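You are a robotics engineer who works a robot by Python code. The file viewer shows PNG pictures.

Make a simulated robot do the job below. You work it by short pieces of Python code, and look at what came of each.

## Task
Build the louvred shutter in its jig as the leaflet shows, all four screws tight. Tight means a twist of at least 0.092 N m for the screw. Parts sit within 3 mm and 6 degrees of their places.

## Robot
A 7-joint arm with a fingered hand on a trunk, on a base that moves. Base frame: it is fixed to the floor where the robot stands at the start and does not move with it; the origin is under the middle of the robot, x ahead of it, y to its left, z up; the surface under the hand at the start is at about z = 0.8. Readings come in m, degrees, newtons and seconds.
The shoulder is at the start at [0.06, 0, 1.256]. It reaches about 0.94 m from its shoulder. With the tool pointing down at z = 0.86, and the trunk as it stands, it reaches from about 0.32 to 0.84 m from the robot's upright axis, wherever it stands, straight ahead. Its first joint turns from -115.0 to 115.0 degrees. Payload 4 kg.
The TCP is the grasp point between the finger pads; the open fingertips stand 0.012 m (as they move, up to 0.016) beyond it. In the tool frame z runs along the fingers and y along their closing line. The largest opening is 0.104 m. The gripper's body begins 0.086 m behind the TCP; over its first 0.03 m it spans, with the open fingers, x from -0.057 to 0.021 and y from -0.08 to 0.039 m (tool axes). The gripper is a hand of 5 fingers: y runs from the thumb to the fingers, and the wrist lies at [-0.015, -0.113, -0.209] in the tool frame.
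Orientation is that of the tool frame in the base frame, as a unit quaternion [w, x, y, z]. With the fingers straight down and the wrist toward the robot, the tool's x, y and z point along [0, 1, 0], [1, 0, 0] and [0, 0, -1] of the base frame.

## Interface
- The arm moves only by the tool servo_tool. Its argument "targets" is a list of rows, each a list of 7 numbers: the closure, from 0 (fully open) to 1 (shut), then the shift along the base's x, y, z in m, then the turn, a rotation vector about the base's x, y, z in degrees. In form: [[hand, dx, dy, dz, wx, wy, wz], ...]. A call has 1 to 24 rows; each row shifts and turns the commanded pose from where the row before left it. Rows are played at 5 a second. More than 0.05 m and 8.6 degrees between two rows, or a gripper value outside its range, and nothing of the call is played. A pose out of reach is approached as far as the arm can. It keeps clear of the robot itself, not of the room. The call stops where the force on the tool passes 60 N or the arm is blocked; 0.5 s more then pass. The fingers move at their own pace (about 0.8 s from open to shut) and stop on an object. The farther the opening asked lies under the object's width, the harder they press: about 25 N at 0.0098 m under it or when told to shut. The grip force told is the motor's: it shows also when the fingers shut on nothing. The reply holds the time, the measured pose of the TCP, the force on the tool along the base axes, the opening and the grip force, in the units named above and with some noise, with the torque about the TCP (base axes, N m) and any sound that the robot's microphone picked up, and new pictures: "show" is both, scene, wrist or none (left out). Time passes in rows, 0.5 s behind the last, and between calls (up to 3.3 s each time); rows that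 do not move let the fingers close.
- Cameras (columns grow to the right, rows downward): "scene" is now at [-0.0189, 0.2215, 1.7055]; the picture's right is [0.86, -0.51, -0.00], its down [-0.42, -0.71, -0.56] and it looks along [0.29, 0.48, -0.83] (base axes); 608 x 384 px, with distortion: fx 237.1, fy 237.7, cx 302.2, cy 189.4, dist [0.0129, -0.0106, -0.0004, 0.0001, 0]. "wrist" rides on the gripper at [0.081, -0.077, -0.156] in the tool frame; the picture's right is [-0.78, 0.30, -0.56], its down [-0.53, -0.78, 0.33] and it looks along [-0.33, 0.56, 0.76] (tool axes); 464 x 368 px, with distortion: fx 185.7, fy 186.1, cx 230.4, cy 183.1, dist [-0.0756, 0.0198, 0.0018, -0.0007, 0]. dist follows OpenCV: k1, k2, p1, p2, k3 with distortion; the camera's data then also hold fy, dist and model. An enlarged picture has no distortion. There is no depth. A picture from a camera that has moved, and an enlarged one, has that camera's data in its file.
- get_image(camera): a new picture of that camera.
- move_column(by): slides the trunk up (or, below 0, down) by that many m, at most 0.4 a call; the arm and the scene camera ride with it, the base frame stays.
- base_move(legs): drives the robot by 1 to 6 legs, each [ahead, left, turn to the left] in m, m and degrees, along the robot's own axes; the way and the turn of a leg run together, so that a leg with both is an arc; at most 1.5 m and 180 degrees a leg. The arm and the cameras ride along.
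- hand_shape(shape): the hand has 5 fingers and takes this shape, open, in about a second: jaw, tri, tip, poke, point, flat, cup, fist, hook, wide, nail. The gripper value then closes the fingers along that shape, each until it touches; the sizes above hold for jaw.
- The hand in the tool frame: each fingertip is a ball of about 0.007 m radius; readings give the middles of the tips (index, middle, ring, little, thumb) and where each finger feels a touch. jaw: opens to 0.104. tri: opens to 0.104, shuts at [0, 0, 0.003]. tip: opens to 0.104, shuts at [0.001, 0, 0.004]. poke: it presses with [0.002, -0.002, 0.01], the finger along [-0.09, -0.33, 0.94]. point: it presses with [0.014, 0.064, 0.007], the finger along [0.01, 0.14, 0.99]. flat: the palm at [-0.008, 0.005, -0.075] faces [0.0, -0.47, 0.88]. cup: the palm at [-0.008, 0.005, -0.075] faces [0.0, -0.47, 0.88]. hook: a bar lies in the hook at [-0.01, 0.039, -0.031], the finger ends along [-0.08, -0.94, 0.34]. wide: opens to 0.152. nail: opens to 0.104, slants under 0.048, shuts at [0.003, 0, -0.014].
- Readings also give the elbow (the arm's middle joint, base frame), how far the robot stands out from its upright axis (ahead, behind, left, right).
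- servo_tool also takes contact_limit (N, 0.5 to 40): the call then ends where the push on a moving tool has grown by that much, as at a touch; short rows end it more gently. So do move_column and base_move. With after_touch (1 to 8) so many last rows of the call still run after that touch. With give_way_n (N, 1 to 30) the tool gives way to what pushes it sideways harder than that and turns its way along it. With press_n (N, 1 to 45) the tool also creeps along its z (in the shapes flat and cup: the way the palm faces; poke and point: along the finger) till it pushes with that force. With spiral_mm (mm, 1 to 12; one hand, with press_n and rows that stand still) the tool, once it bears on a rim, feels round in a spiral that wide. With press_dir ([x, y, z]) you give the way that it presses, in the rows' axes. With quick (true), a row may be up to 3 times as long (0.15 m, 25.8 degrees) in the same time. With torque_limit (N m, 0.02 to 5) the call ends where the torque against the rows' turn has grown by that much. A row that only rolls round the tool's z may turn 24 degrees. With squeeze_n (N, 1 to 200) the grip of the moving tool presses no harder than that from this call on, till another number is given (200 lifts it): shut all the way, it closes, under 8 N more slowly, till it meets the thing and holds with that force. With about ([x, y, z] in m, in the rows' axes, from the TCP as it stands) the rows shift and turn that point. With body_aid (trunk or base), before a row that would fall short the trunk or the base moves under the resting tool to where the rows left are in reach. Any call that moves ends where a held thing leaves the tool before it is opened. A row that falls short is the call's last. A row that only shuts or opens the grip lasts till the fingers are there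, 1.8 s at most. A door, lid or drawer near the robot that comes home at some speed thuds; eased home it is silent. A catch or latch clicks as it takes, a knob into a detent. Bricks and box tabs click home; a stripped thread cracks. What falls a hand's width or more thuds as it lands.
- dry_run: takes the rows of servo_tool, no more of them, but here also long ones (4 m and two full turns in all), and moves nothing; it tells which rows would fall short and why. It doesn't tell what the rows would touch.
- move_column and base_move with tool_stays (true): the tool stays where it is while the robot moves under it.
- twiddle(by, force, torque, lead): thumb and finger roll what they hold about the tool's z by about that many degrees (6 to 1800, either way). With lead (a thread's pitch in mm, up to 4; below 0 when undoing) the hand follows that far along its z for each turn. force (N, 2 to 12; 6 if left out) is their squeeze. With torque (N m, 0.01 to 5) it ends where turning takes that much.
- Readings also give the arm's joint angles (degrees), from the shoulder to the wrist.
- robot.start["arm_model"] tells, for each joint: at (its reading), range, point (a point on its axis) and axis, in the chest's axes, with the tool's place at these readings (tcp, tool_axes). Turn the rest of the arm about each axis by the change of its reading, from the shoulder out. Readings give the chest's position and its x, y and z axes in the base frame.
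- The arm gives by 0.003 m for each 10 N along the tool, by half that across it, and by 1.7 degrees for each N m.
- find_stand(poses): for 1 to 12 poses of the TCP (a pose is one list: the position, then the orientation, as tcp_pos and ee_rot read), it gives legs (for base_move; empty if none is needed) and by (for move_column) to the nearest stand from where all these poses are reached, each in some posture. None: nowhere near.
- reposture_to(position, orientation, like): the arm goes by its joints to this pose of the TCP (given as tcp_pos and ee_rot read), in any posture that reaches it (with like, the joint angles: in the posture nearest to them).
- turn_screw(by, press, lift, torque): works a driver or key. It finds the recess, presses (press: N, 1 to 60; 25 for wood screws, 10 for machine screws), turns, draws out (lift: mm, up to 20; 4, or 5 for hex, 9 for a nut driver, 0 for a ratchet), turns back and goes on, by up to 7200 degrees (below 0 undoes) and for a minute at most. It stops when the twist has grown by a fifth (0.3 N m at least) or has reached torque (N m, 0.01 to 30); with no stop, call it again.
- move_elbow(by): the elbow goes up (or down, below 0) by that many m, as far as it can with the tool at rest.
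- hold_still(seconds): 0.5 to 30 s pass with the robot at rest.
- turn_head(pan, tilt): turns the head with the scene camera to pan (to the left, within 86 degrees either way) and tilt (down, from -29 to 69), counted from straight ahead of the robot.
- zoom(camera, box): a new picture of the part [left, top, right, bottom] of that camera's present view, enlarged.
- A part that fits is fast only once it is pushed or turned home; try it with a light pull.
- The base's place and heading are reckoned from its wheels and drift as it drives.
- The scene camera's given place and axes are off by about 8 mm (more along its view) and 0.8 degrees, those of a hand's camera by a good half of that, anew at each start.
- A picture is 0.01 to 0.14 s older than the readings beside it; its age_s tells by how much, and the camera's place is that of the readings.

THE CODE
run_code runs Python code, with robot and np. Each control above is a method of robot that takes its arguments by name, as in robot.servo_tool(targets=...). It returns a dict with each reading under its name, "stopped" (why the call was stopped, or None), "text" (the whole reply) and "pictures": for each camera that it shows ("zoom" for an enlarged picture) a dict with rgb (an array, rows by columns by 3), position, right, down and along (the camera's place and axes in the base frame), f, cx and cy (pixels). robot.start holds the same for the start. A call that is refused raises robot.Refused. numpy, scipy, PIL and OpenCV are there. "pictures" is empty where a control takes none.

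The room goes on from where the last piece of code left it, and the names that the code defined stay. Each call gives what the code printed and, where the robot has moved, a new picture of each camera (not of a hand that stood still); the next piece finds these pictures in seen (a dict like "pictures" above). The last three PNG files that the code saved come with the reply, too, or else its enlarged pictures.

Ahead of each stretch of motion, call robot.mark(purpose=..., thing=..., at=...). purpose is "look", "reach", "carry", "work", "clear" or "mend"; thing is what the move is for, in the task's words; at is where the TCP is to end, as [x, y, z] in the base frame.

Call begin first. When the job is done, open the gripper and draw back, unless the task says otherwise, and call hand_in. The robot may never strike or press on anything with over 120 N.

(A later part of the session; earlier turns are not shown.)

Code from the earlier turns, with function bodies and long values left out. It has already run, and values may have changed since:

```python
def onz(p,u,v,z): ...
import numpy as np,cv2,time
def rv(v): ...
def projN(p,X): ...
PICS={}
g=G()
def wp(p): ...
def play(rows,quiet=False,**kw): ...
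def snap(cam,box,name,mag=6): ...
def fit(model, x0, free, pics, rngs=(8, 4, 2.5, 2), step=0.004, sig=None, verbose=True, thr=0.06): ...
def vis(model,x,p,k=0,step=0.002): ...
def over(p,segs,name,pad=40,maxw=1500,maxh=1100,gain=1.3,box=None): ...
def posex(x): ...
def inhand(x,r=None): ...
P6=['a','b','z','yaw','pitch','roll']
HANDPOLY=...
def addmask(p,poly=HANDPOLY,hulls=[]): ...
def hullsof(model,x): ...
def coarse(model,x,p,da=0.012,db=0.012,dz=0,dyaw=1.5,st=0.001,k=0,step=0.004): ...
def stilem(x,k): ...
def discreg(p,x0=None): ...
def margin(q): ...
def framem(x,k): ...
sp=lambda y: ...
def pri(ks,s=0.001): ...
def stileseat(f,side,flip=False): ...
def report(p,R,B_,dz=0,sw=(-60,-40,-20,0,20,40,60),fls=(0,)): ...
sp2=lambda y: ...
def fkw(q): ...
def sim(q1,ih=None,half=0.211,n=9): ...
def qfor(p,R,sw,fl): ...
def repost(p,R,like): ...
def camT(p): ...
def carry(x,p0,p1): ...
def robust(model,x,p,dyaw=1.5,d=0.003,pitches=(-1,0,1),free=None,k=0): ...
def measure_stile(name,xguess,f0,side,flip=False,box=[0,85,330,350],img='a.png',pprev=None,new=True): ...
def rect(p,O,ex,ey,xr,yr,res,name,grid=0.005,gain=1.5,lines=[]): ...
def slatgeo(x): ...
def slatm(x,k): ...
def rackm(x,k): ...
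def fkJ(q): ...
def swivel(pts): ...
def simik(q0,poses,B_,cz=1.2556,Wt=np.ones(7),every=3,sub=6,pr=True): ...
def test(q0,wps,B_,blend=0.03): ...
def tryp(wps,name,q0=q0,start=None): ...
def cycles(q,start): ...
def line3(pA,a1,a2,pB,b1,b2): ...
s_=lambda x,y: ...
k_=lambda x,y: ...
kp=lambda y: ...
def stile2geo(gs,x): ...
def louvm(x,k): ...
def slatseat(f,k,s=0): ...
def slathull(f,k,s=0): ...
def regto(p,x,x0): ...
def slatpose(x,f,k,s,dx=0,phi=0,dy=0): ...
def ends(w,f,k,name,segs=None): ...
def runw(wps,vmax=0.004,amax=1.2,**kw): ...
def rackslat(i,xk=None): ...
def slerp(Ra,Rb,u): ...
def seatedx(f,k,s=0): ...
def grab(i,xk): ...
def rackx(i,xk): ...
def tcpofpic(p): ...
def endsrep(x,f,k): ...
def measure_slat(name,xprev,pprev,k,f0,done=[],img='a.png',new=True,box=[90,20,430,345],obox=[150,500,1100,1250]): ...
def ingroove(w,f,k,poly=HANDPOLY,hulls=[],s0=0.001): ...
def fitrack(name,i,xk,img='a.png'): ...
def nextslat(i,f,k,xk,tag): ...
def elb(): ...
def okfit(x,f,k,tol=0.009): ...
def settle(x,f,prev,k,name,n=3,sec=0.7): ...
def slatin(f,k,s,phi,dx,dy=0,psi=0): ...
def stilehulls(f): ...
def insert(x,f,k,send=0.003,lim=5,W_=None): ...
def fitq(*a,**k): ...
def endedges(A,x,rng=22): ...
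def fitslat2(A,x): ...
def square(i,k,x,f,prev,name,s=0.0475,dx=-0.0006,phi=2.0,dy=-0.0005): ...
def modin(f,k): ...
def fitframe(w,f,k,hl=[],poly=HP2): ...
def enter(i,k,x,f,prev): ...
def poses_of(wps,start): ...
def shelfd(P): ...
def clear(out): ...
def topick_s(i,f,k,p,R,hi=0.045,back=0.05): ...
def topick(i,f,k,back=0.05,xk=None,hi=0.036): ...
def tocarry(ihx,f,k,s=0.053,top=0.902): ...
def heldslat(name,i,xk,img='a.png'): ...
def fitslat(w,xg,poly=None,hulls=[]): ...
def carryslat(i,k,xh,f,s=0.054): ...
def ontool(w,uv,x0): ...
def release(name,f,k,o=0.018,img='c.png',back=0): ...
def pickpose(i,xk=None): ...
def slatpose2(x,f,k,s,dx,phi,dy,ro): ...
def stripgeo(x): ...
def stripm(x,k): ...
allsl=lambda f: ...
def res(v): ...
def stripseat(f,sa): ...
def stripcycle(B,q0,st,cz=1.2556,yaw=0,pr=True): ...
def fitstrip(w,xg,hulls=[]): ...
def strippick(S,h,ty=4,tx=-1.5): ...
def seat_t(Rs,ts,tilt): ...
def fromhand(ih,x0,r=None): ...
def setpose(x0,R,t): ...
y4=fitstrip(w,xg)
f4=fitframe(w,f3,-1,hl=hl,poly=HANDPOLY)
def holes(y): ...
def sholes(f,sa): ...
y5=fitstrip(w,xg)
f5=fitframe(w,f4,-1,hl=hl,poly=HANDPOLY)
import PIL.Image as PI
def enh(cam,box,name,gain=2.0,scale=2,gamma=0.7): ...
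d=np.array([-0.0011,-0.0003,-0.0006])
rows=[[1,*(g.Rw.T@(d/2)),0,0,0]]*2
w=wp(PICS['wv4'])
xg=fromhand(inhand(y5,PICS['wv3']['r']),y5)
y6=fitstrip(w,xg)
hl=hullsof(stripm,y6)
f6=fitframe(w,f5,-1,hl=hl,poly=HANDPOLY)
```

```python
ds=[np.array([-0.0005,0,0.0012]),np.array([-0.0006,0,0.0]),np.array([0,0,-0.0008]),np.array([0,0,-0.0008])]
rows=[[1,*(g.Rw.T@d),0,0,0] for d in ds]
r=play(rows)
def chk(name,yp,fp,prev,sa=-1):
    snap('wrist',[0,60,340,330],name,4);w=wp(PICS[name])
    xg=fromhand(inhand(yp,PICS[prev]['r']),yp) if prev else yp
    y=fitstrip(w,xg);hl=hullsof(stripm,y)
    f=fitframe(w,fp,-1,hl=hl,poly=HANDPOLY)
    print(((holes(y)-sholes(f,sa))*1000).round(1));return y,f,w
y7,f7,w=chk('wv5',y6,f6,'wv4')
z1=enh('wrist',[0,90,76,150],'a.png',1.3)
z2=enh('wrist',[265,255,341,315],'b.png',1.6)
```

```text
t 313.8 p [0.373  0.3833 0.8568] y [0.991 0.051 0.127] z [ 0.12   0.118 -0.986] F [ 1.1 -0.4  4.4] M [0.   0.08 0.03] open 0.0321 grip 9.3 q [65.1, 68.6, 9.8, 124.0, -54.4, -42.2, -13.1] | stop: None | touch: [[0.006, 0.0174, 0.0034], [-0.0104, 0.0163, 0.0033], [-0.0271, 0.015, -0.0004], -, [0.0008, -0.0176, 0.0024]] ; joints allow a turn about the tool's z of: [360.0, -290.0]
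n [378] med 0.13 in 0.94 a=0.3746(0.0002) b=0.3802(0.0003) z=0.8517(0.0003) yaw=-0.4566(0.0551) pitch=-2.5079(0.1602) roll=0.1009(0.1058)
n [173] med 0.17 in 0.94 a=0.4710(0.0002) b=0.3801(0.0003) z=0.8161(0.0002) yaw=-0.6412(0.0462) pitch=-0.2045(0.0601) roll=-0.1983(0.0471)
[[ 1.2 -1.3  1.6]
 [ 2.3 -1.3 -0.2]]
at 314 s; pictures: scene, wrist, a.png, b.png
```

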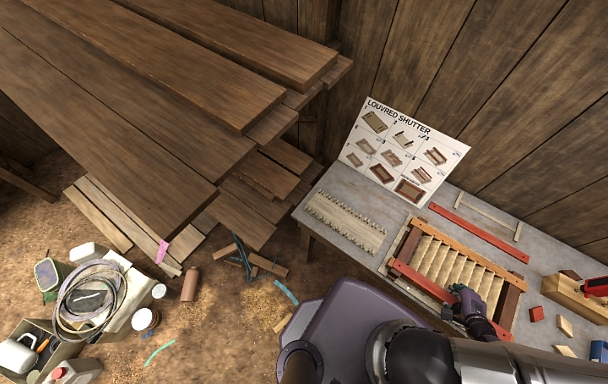

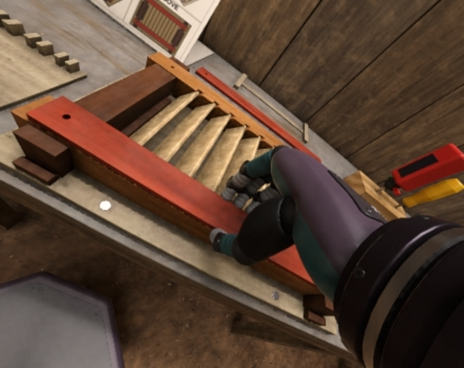

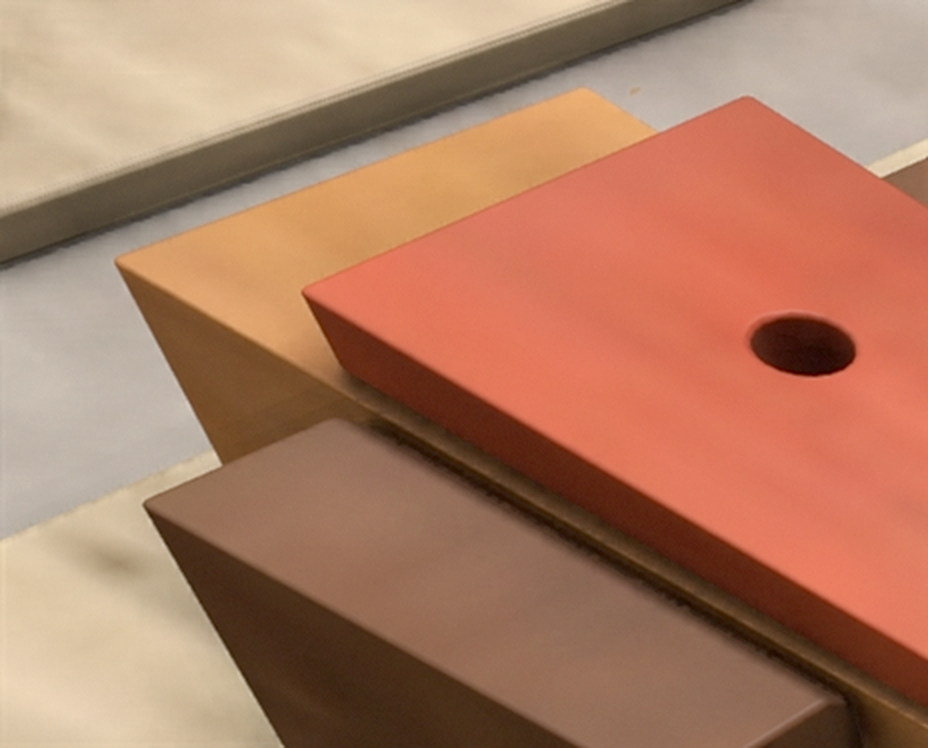

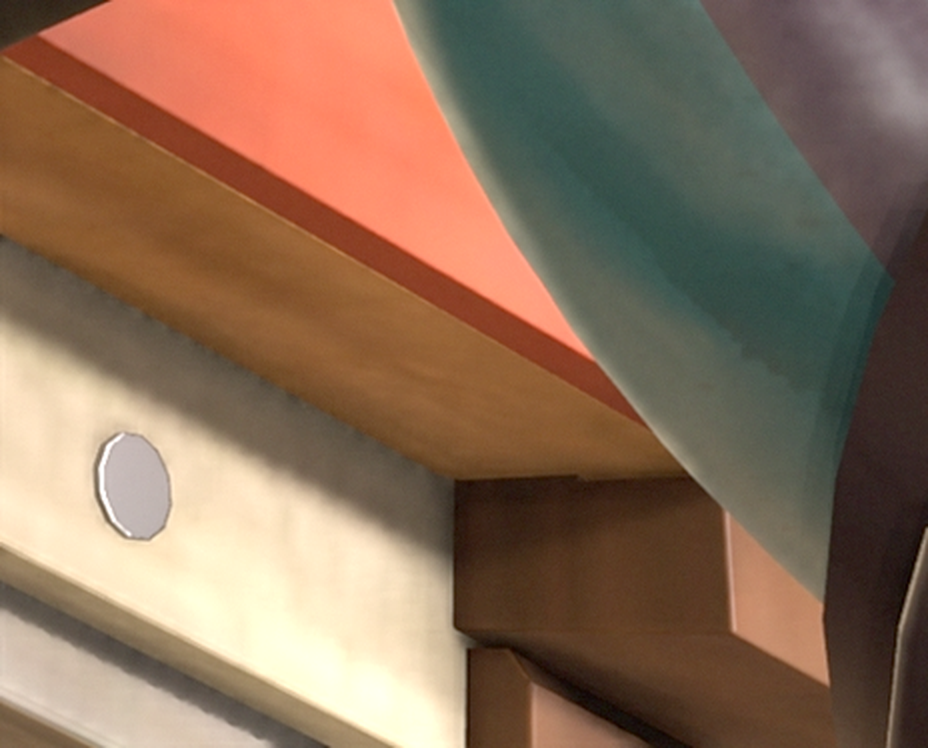

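```python
w=wp(PICS['wv5']);hl=hullsof(stripm,y7)
def bighull(y,da=0.003):
    R,t=posex(y);return np.array([t+R@np.array([sx*(0.0175+da),sy*0.196,z]) for sx in(-1,1) for sy in (-1,1) for z in (-0.004,0.0072)])
print(np.array(hl).shape)
A=addmask(dict(w),HANDPOLY,hulls=[bighull(y7)]+allsl(f6))
f=coarse(louvm,f6,A,0.004,0.004,dz=0.003,dyaw=0.0,step=0.006)
f7=fit(louvm,f,P6,[A],rngs=(4,2,2))
print(((holes(y7)-sholes(f7,-1))*1000).round(1))
over(w,vis(stripm,y7,addmask(dict(w),HANDPOLY))+vis(louvm,f7,A),'o.png',box=[0,0,1459,1173])
```

```text
(1, 8, 3)
n [131] med 0.14 in 0.99 a=0.4710(0.0009) b=0.3804(0.0007) z=0.8159(0.0006) yaw=-0.8395(0.2003) pitch=-0.3290(0.1523) roll=-0.3000(0.1142)
[[ 0.6 -2.1  2.3]
 [ 3.  -2.1 -0.1]]
at 314 s; pictures: o.png
```

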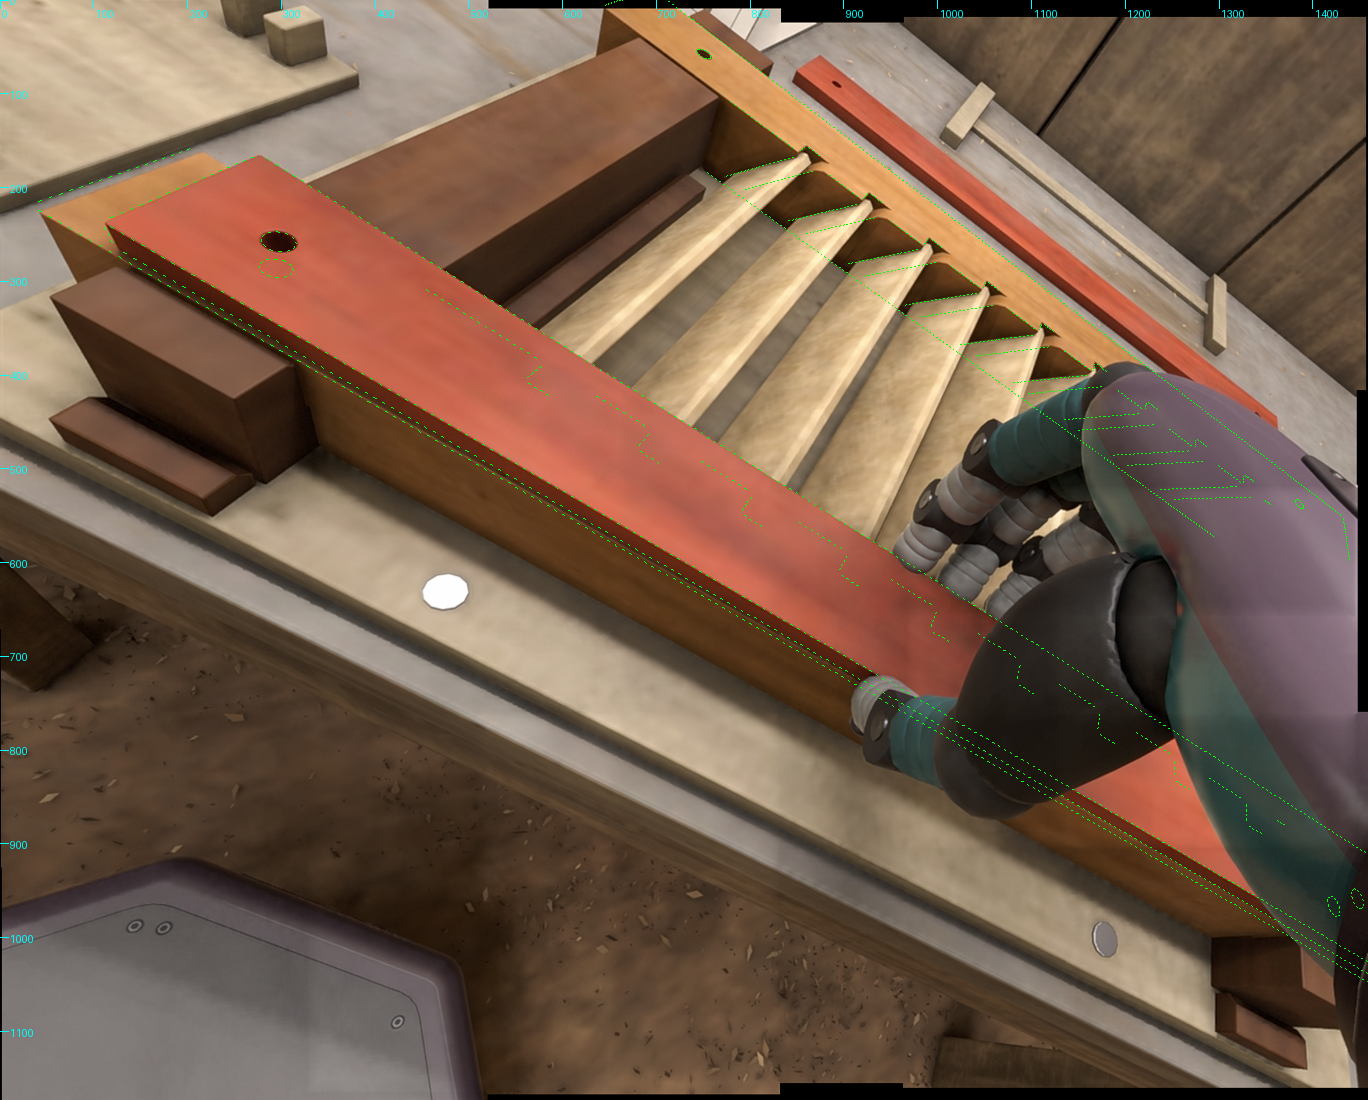

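```python
A=addmask(dict(w),HANDPOLY,hulls=[bighull(y7,0.0)]+allsl(f6))
f=dict(f6);f['b']-=0.001;f['a']-=0.001;f['z']-=0.001
f=coarse(louvm,f,A,0.003,0.003,dz=0.002,dyaw=0.0,step=0.006);print(f)
f=fit(louvm,f,['a','b','z'],[A],rngs=(4,3,2))
f7=fit(louvm,f,P6,[A],rngs=(2,1.5))
print(((holes(y7)-sholes(f,-1))*1000).round(1))
print(((holes(y7)-sholes(f7,-1))*1000).round(1))
over(w,vis(stripm,y7,addmask(dict(w),HANDPOLY))+vis(louvm,f7,A),'o.png',box=[0,0,1459,1173])
```

```text
{'a': np.float64(0.47017212862018937), 'b': np.float64(0.37867907779083887), 'z': np.float64(0.8162610849739427), 'yaw': np.float64(-0.16022503673544852), 'pitch': np.float64(-0.1448973460622514), 'roll': np.float64(-0.05650976461940757), 'sep': 0.1961, 'sdb': -0.0005, 'sdy': 0, 'sW': 0.035, 'sH': 0.0353, 'gd': 0.008, 'gx0': -0.145, 'gp': 0.03205}
n [155] med 0.29 in 0.95 a=0.4699(0.0001) b=0.3779(0.0001) z=0.8169(0.0001)
n [153] med 0.13 in 0.97 a=0.4701(0.0002) b=0.3780(0.0003) z=0.8165(0.0002) yaw=-0.0555(0.1266) pitch=-0.1898(0.1049) roll=0.1264(0.0748)
[[ 3.7  1.8  0.2]
 [ 1.9  1.8 -0.7]]
[[3.8 2.  0.1]
 [1.4 2.  0.3]]
at 314 s; pictures: o.png
```

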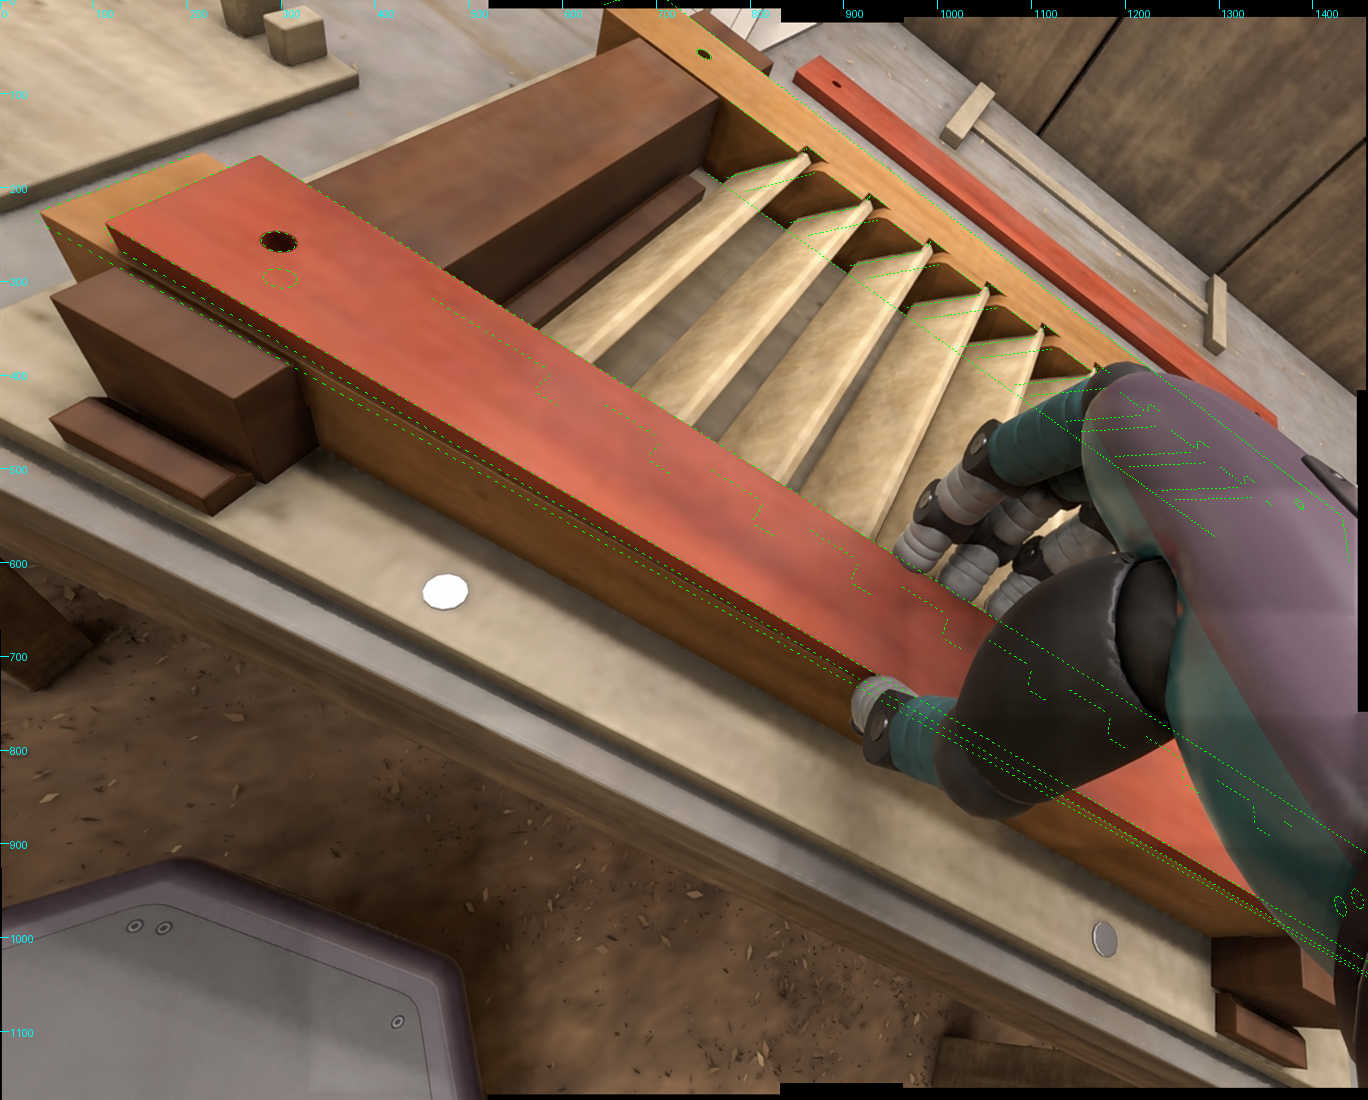

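```python
def zw(z):
    p=dict(z);p['Rw']=g.Rw.copy();p['tw']=np.zeros(3);p['r']=g.last;p['cam']='wrist'
    return wp(p)
Z=zw(z1)
zt=0.8505
for nm,(u,v),zz in [('stile NL',(116,262),zt),('stile FL',(585,87),zt),('stile edge',(345,391),zt),('stile edge',(640,563),zt),('strip NL bottom',(342,368),zt),('strip NL top',(303,292),zt+0.0072),('strip FL top',(749,96),zt+0.0072),('hole',(803,345),zt+0.0072)]:
    print(nm,onz(Z,u/2-0.25,v/2-0.25,zz))
R_,t_=stripseat(f6,-1);print(sholes(f6,-1))
W4=wp(PICS['wv4'])
for s in (1,-1): print(s,[ (k,v) for k,v in f6.items() if k in('sL',)])
import inspect
print(louvm(f6,0)[0].__class__, np.array(louvm(f6,0)[0]).shape)
```

```text
stile NL [0.3575 0.59   0.8505]
stile FL [0.3923 0.5903 0.8505]
stile edge [0.3575 0.5747 0.8505]
stile edge [0.3572 0.5536 0.8505]
strip NL bottom [0.359  0.5764 0.8505]
strip NL top [0.3588 0.5765 0.8577]
strip FL top [0.395  0.578  0.8577]
hole [0.3767 0.5575 0.8577]
[[0.3755 0.5562 0.8501]
 [0.3745 0.2042 0.8505]]
1 []
-1 []
<class 'list'> (148, 2, 3)
at 314 s; pictures: none, as the robot has not moved
```

```python
rows=[[1,*(g.Rw.T@np.array([0,0,0.0012])),0,0,0],[1,*(g.Rw.T@np.array([-0.0004,-0.0003,0])),0,0,0.3],[1,0,0,-0.0003,0,0,0]]
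r=play(rows)
z1=enh('wrist',[0,90,76,150],'a.png',1.3)
z2=enh('wrist',[265,255,341,315],'b.png',1.6)
z3=enh('wrist',[150,190,226,250],'c.png',1.6)
```

```text
t 314.6 p [0.3723 0.3831 0.8573] y [0.991 0.051 0.127] z [ 0.12   0.118 -0.986] F [ 0.4 -0.1  0.3] M [-0.    0.02  0.02] open 0.0321 grip 8.6 q [65.2, 68.5, 9.7, 124.2, -54.5, -42.3, -13.1] | stop: None | touch: [[0.0058, 0.0175, 0.0033], [-0.0099, 0.0163, 0.0035], [-0.0271, 0.0153, 0.0003], -, [-0.0008, -0.0176, 0.0027]] ; joints allow a turn about the tool's z of: [360.0, -290.0]
at 315 s; pictures: scene, wrist, a.png, b.png, c.png
```

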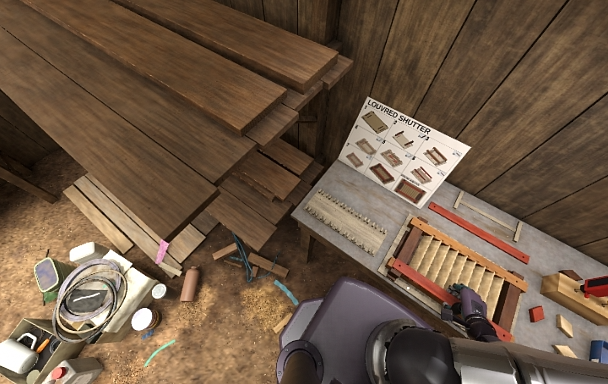

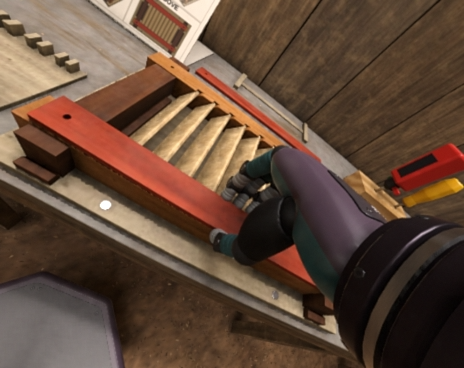

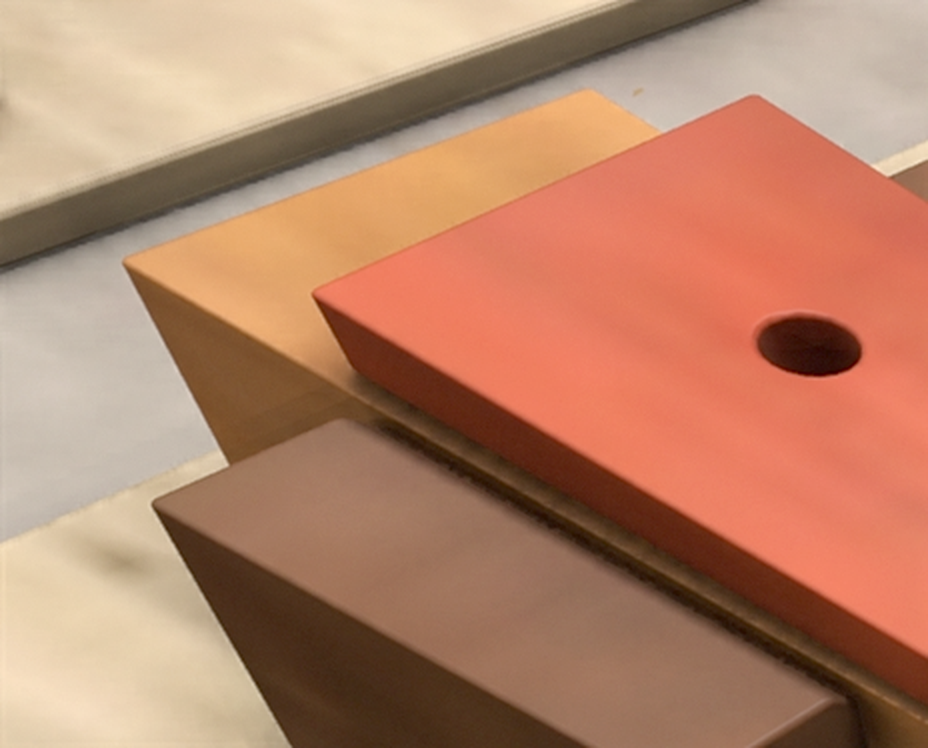

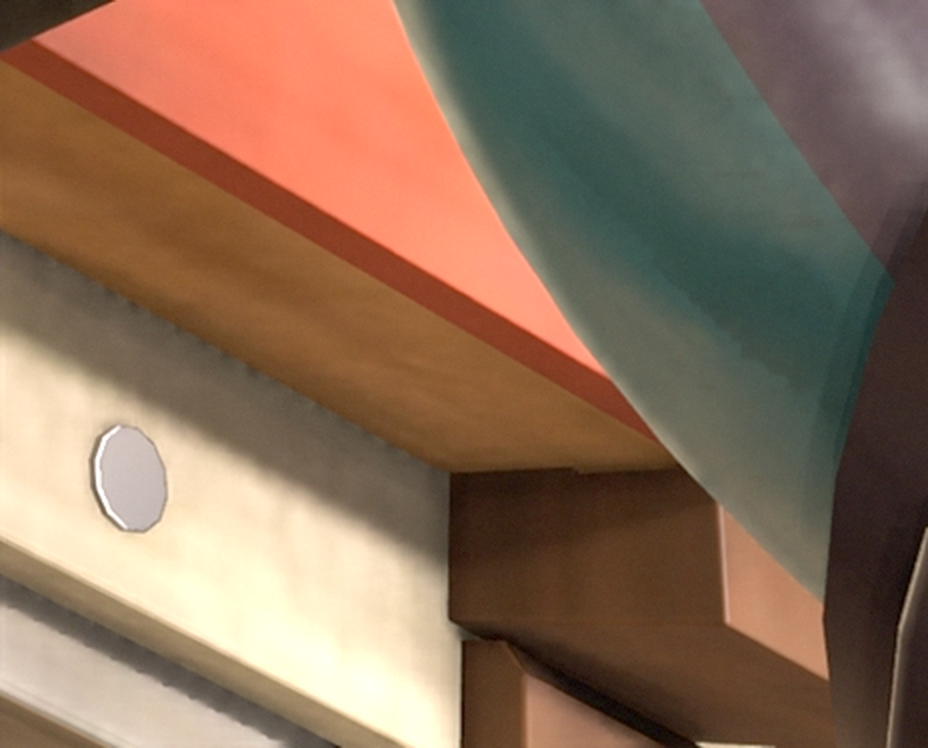

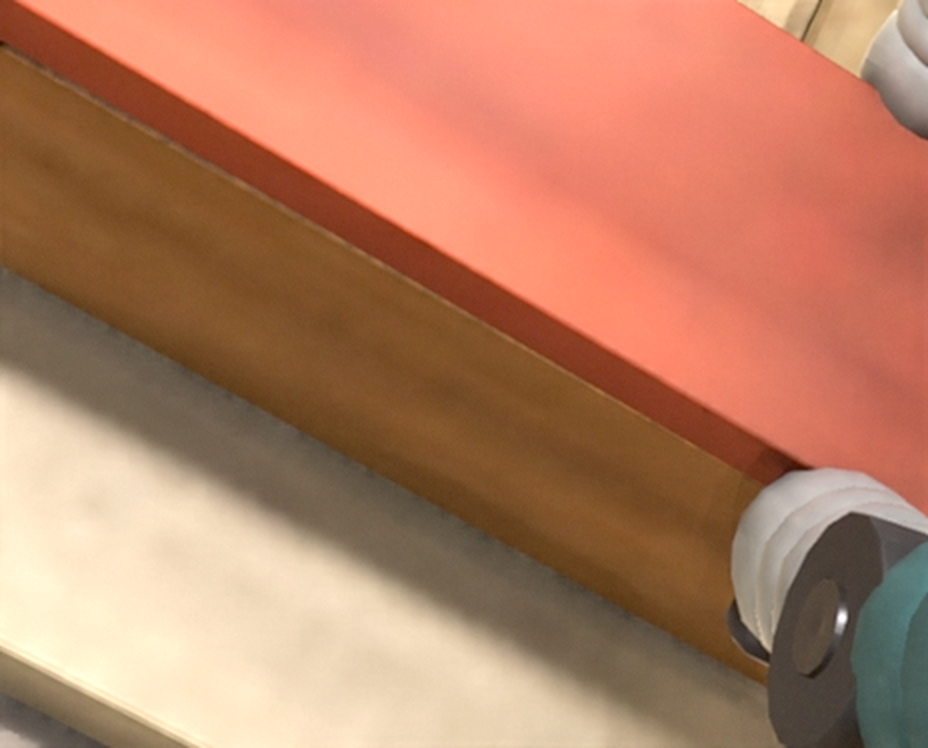

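```python
rows=[[1,0,0,0.0015,0,0,0],[1,0,0,0.0012,0,0,0.3],[1,0,0,0,0,0,0.25]]
r=play(rows)
y8,f8,w=chk('wv6',y7,f6,'wv5')
over(w,vis(stripm,y8,addmask(dict(w),HANDPOLY))+vis(louvm,f8,w),'o.png',box=[0,0,1459,1173])
z1=enh('wrist',[0,90,76,150],'a.png',1.3)
z2=enh('wrist',[265,255,341,315],'b.png',1.6)
```

```text
t 315.7 p [0.3746 0.3827 0.8597] y [0.989 0.068 0.131] z [ 0.123  0.112 -0.986] F [ 0.1 -0.6 -0.6] M [-0.01 -0.02  0.04] open 0.0319 grip 9.4 q [65.1, 68.2, 9.8, 124.1, -55.3, -42.0, -12.9] | stop: None | touch: [[0.007, 0.0176, 0.0035], [-0.0108, 0.016, 0.0023], [-0.0272, 0.0146, -0.0004], -, [-0.0003, -0.0191, 0.0036]] ; joints allow a turn about the tool's z of: [360.0, -290.0]
n [376] med 0.13 in 0.97 a=0.3742(0.0002) b=0.3794(0.0002) z=0.8539(0.0003) yaw=1.2622(0.0518) pitch=-4.4942(0.1565) roll=-0.0648(0.1095)
n [152] med 0.23 in 0.95 a=0.4740(0.0003) b=0.3822(0.0003) z=0.8146(0.0002) yaw=-0.8931(0.0518) pitch=-0.2612(0.0615) roll=-0.4104(0.0537)
[[-8.3 -4.8  5.5]
 [ 4.9 -4.8  3.4]]
at 316 s; pictures: scene, wrist, o.png, a.png, b.png
```

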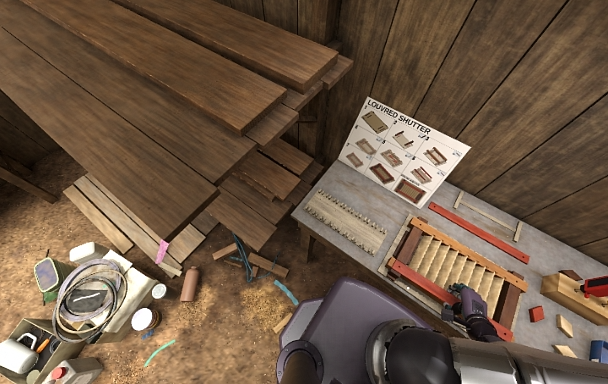

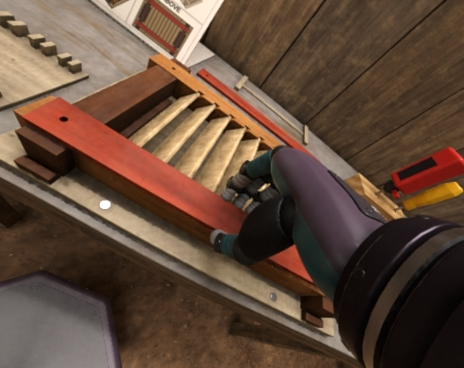

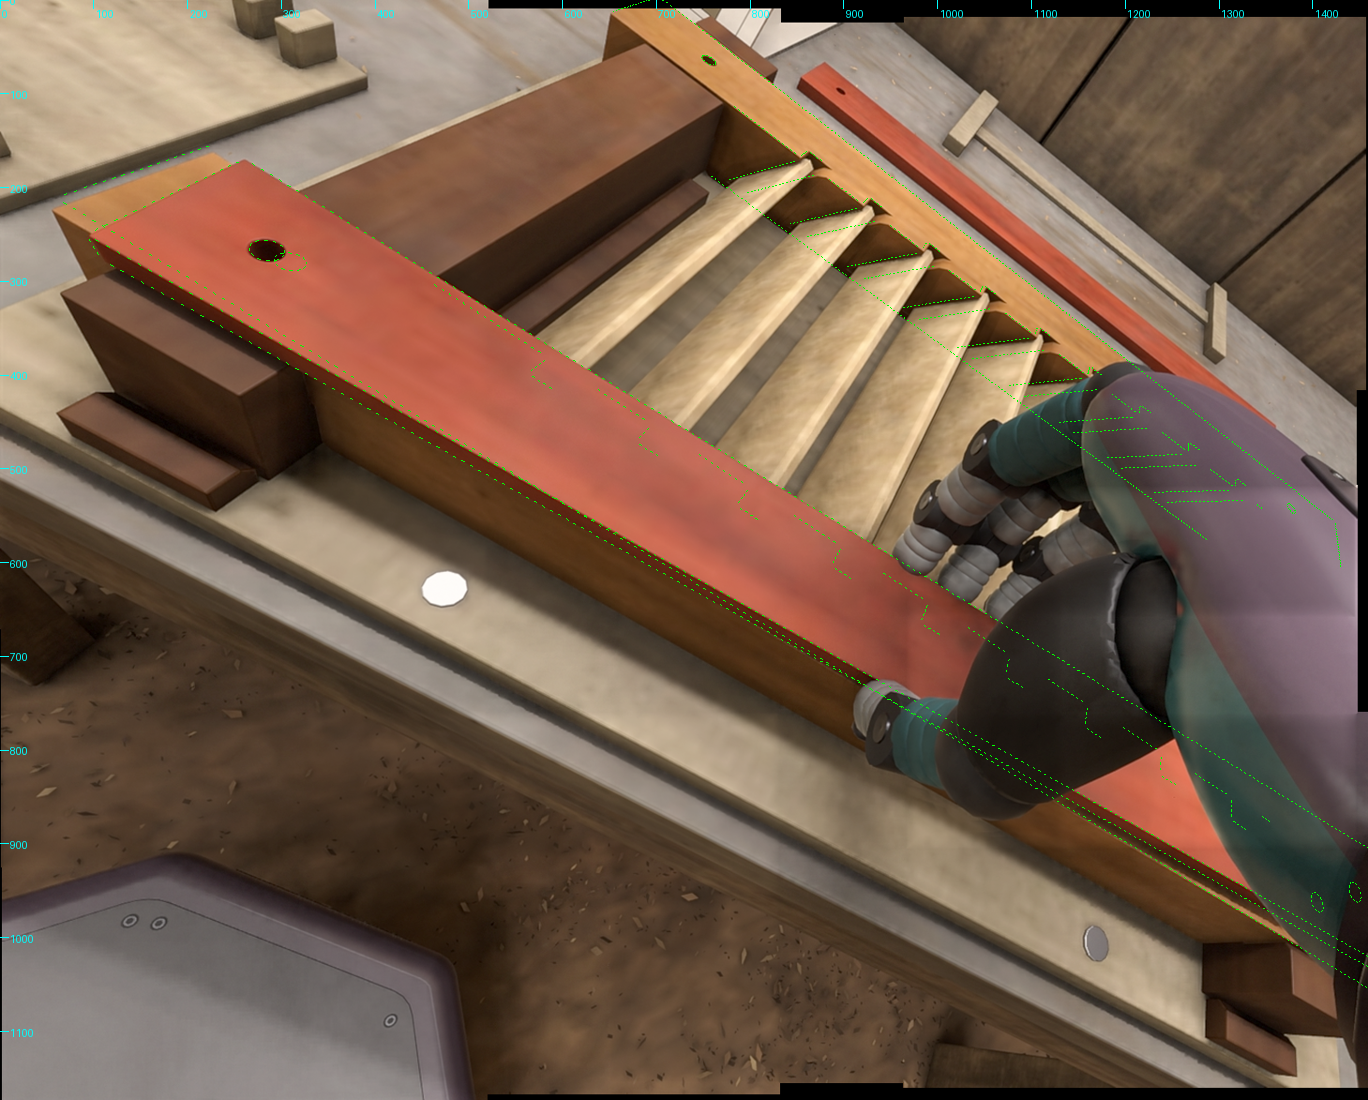

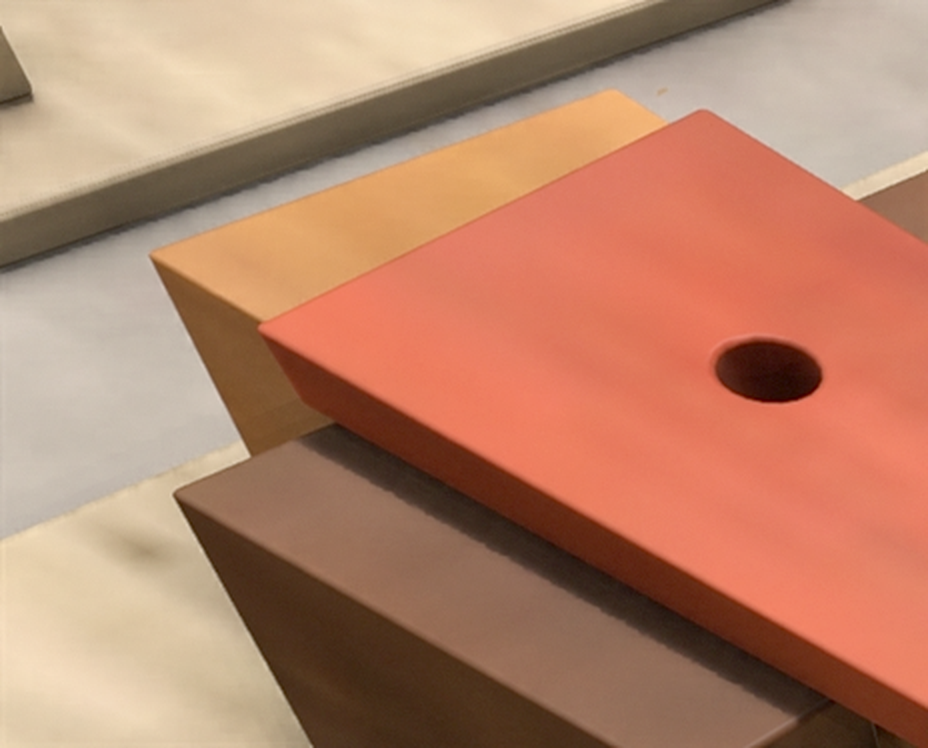

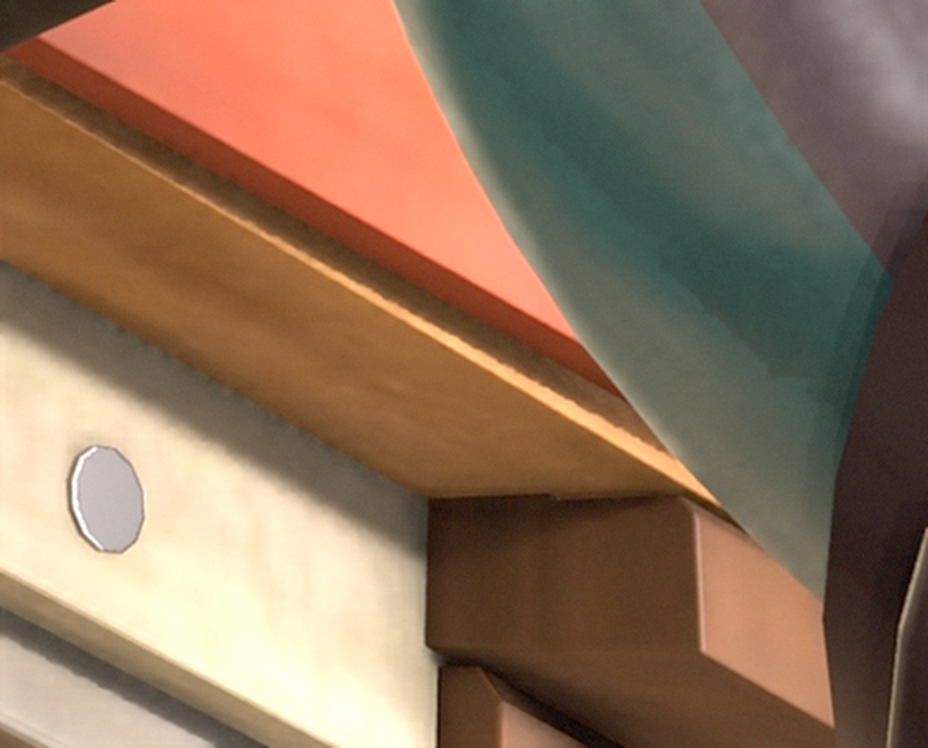

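```python
import cv2
def regpic(ref,cur,zfun,mask,pr=True):
    # returns cur with its camera expressed in ref's bench frame
    G0=cv2.cvtColor(ref['rgb'],cv2.COLOR_RGB2GRAY);G1=cv2.cvtColor(cur['rgb'],cv2.COLOR_RGB2GRAY)
    pts=cv2.goodFeaturesToTrack(cv2.GaussianBlur(G0,(0,0),1.2),150,0.02,15,mask=mask,blockSize=7).reshape(-1,2)
    X=np.array([zfun(ref,u,v) for u,v in pts]);ok=~np.isnan(X[:,0]);pts=pts[ok];X=X[ok]
    ini=projN(cur,X).astype(np.float32)
    p1,st,err=cv2.calcOpticalFlowPyrLK(G0,G1,pts.astype(np.float32),ini.copy(),winSize=(21,21),maxLevel=2,flags=cv2.OPTFLOW_USE_INITIAL_FLOW)
    ok=st.ravel()==1;X=X[ok];p1=p1[ok]
    from scipy.optimize import least_squares
    def cam(v):
        c=dict(cur);R=rv(v[3:]);c['position']=np.array(cur['position'])+v[:3]
        for k in('right','down','along'): c[k]=R@cur[k]
        return c
    s=least_squares(lambda v:(projN(cam(v),X)-p1).ravel(),np.zeros(6),loss='cauchy',f_scale=0.3,x_scale=[1e-3]*3+[0.2]*3)
    e=np.linalg.norm(s.fun.reshape(-1,2),axis=1)
    if pr: print('reg n',len(e),'med',np.median(e).round(2),'in',(e<0.7).mean().round(2),(s.x*[1e3,1e3,1e3,1,1,1]).round(2))
    return cam(s.x)
def zfun(p,u,v):
    X=onz(p,u,v,0.84)
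    if 0.335<X[0]<0.60 and 0.15<X[1]<0.60: return X
    X=onz(p,u,v,0.808)
    if 0.335<X[0]<0.86 and 0.0<X[1]<0.9 and not (X[0]>0.66 and X[1]>0.57): return X
    return np.full(3,np.nan)
ref=wp(PICS['wv3'])
A=addmask(dict(ref),HANDPOLY,hulls=[bighull(y5,0.004)])
print([k for k in A if k not in ref]);m=A['mask'];print(m.dtype,m.max(),m.mean())
mk=((cv2.dilate(m.astype(np.uint8),np.ones((25,25)))==0)&(cv2.erode((ref['rgb'].sum(2)>0).astype(np.uint8),np.ones((31,31)))>0)).astype(np.uint8)*255
for nm,y in [('wv2',y4),('wv4',y6),('wv5',y7),('wv6',y8)]:
    c=regpic(ref,wp(PICS[nm]),zfun,mk)
    yy=fit(stripm,carry(y,wp(PICS[nm]),c),P6,[addmask(dict(c),HANDPOLY)],rngs=(3,2),step=0.002)
    print(nm,((holes(yy)-sholes(f5,-1))*1000).round(1).tolist())
```

```text
['mask']
bool True 0.26504507694546064
reg n 90 med 0.25 in 0.82 [ 0.33  2.1  -1.32  0.08 -0.    0.05]
n [381] med 0.1 in 0.97 a=0.3750(0.0002) b=0.3823(0.0002) z=0.8532(0.0003) yaw=-0.0313(0.0475) pitch=-4.9224(0.1494) roll=0.3099(0.1027)
wv2 [[0.5, -0.2, 5.3], [1.5, -0.2, 3.7]]
reg n 90 med 0.21 in 0.89 [-1.29  1.71 -1.46  0.11 -0.06  0.01]
n [381] med 0.12 in 0.97 a=0.3750(0.0002) b=0.3825(0.0002) z=0.8515(0.0003) yaw=-0.0776(0.0516) pitch=-4.0215(0.1503) roll=0.0809(0.1062)
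wv4 [[0.8, 0.1, 2.8], [1.3, 0.1, 2.6]]
reg n 89 med 0.28 in 0.83 [-0.92  1.79 -0.5   0.02  0.09  0.04]
n [380] med 0.14 in 0.93 a=0.3735(0.0002) b=0.3822(0.0002) z=0.8510(0.0003) yaw=-0.4094(0.0528) pitch=-2.4305(0.1573) roll=0.1342(0.1011)
wv5 [[0.3, -0.3, 2.5], [-1.3, -0.3, 2.0]]
reg n 89 med 0.34 in 0.83 [-0.76  1.51 -0.62  0.06  0.09  0.01]
n [376] med 0.13 in 0.97 a=0.3732(0.0002) b=0.3811(0.0002) z=0.8530(0.0003) yaw=1.2668(0.0521) pitch=-4.3977(0.1573) roll=0.0005(0.1100)
wv6 [[-5.2, -1.4, 4.1], [3.6, -1.3, 4.4]]
at 316 s; pictures: none, as the robot has not moved
```

```python
d=g.Rw.T@np.array([-0.0001,0.0007,0])
rows=[[1,*(d/3),0,0,-0.47]]*3
r=play(rows)
BI=np.array([0.0009,0.0006,-0.0013])
def chk2(name,yp,prev,sa=-1,ref=ref,fr=f5,mk=mk):
    snap('wrist',[0,60,340,330],name,4);w=wp(PICS[name])
    xg=fromhand(inhand(yp,PICS[prev]['r']),yp) if prev else yp
    y=fitstrip(w,xg)
    c=regpic(ref,w,zfun,mk)
    yy=fit(stripm,carry(y,w,c),P6,[addmask(dict(c),HANDPOLY)],rngs=(3,2),step=0.002)
    print(((holes(yy)+BI-sholes(fr,sa))*1000).round(1));return y,yy,c
y9,yy9,c=chk2('wv7',y8,'wv6')
```

```text
t 316.5 p [0.3742 0.3825 0.8596] y [0.991 0.04  0.126] z [ 0.121  0.113 -0.986] F [-0.9 -0.6 -1.1] M [ 0.04  0.   -0.02] open 0.0305 grip 9.4 q [64.9, 68.2, 9.8, 124.8, -53.2, -42.7, -13.6] | stop: None | touch: [[0.0069, 0.0174, 0.0043], [-0.0093, 0.0155, 0.0029], [-0.0267, 0.0154, 0.0002], -, [-0.0007, -0.0179, 0.0022]] ; joints allow a turn about the tool's z of: [360.0, -290.0]
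n [350] med 0.16 in 0.93 a=0.3699(0.0002) b=0.3765(0.0002) z=0.8595(0.0003) yaw=-0.4147(0.0665) pitch=-0.3137(0.1675) roll=-0.1537(0.1150)
reg n 90 med 0.29 in 0.82 [-1.75  0.9   0.09 -0.   -0.04  0.07]
n [350] med 0.17 in 0.93 a=0.3683(0.0002) b=0.3775(0.0002) z=0.8596(0.0003) yaw=-0.3415(0.0666) pitch=-0.3507(0.1682) roll=-0.1534(0.1150)
[[-4.2 -4.4  8.9]
 [-5.3 -4.4 10.2]]
at 317 s; pictures: scene, wrist, 2130_zoom.png, 2131_zoom.png, 2132_zoom.png
```

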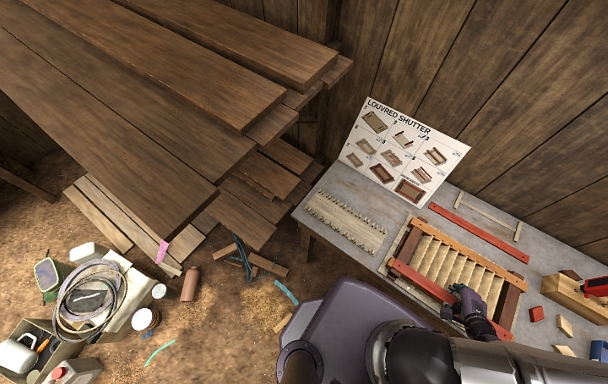

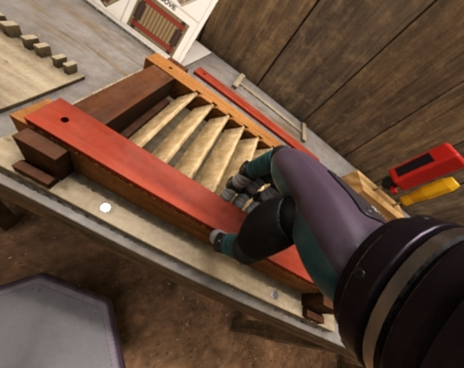

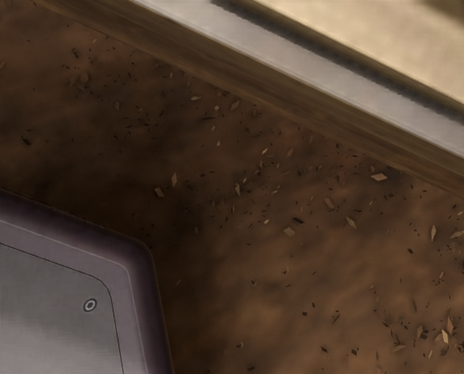

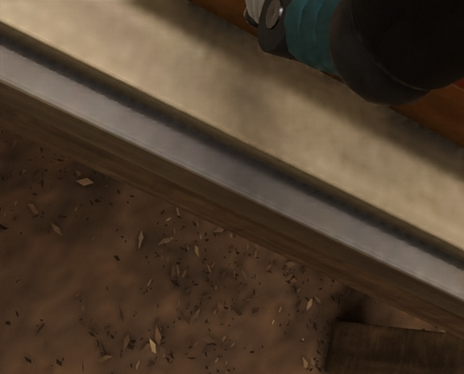

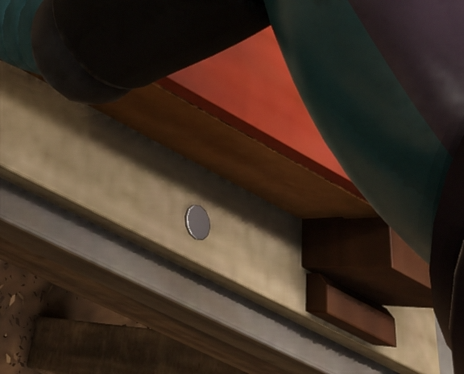

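```python
w=wp(PICS['wv7'])
xg=fromhand(inhand(y8,PICS['wv6']['r']),y8)
A=addmask(dict(w),HANDPOLY)
x=fit(stripm,xg,['a','b','yaw'],[A],rngs=(6,4,3),step=0.002)
y9=fit(stripm,x,P6,[A],rngs=(3,2),step=0.002)
yy9=fit(stripm,carry(y9,w,c),P6,[addmask(dict(c),HANDPOLY)],rngs=(3,2),step=0.002)
print(((holes(yy9)+BI-sholes(f5,-1))*1000).round(1))
over(c,vis(stripm,yy9,c)+vis(louvm,f5,c),'o.png',box=[0,0,1459,1173])
z1=enh('wrist',[0,90,76,150],'a.png',1.3)
z2=enh('wrist',[265,255,341,315],'b.png',1.6)
```

```text
n [376] med 0.44 in 0.69 a=0.3739(0.0000) b=0.3796(0.0001) yaw=-0.3172(0.0107)
n [368] med 0.18 in 0.86 a=0.3739(0.0002) b=0.3811(0.0003) z=0.8537(0.0004) yaw=-0.5562(0.0558) pitch=-4.1316(0.1988) roll=-0.3702(0.1136)
n [374] med 0.18 in 0.89 a=0.3727(0.0002) b=0.3823(0.0002) z=0.8534(0.0003) yaw=-0.4522(0.0558) pitch=-4.4139(0.1788) roll=-0.3132(0.1148)
[[ 0.6  0.5  2.2]
 [-1.3  0.5  4.5]]
at 317 s; pictures: o.png, a.png, b.png
```

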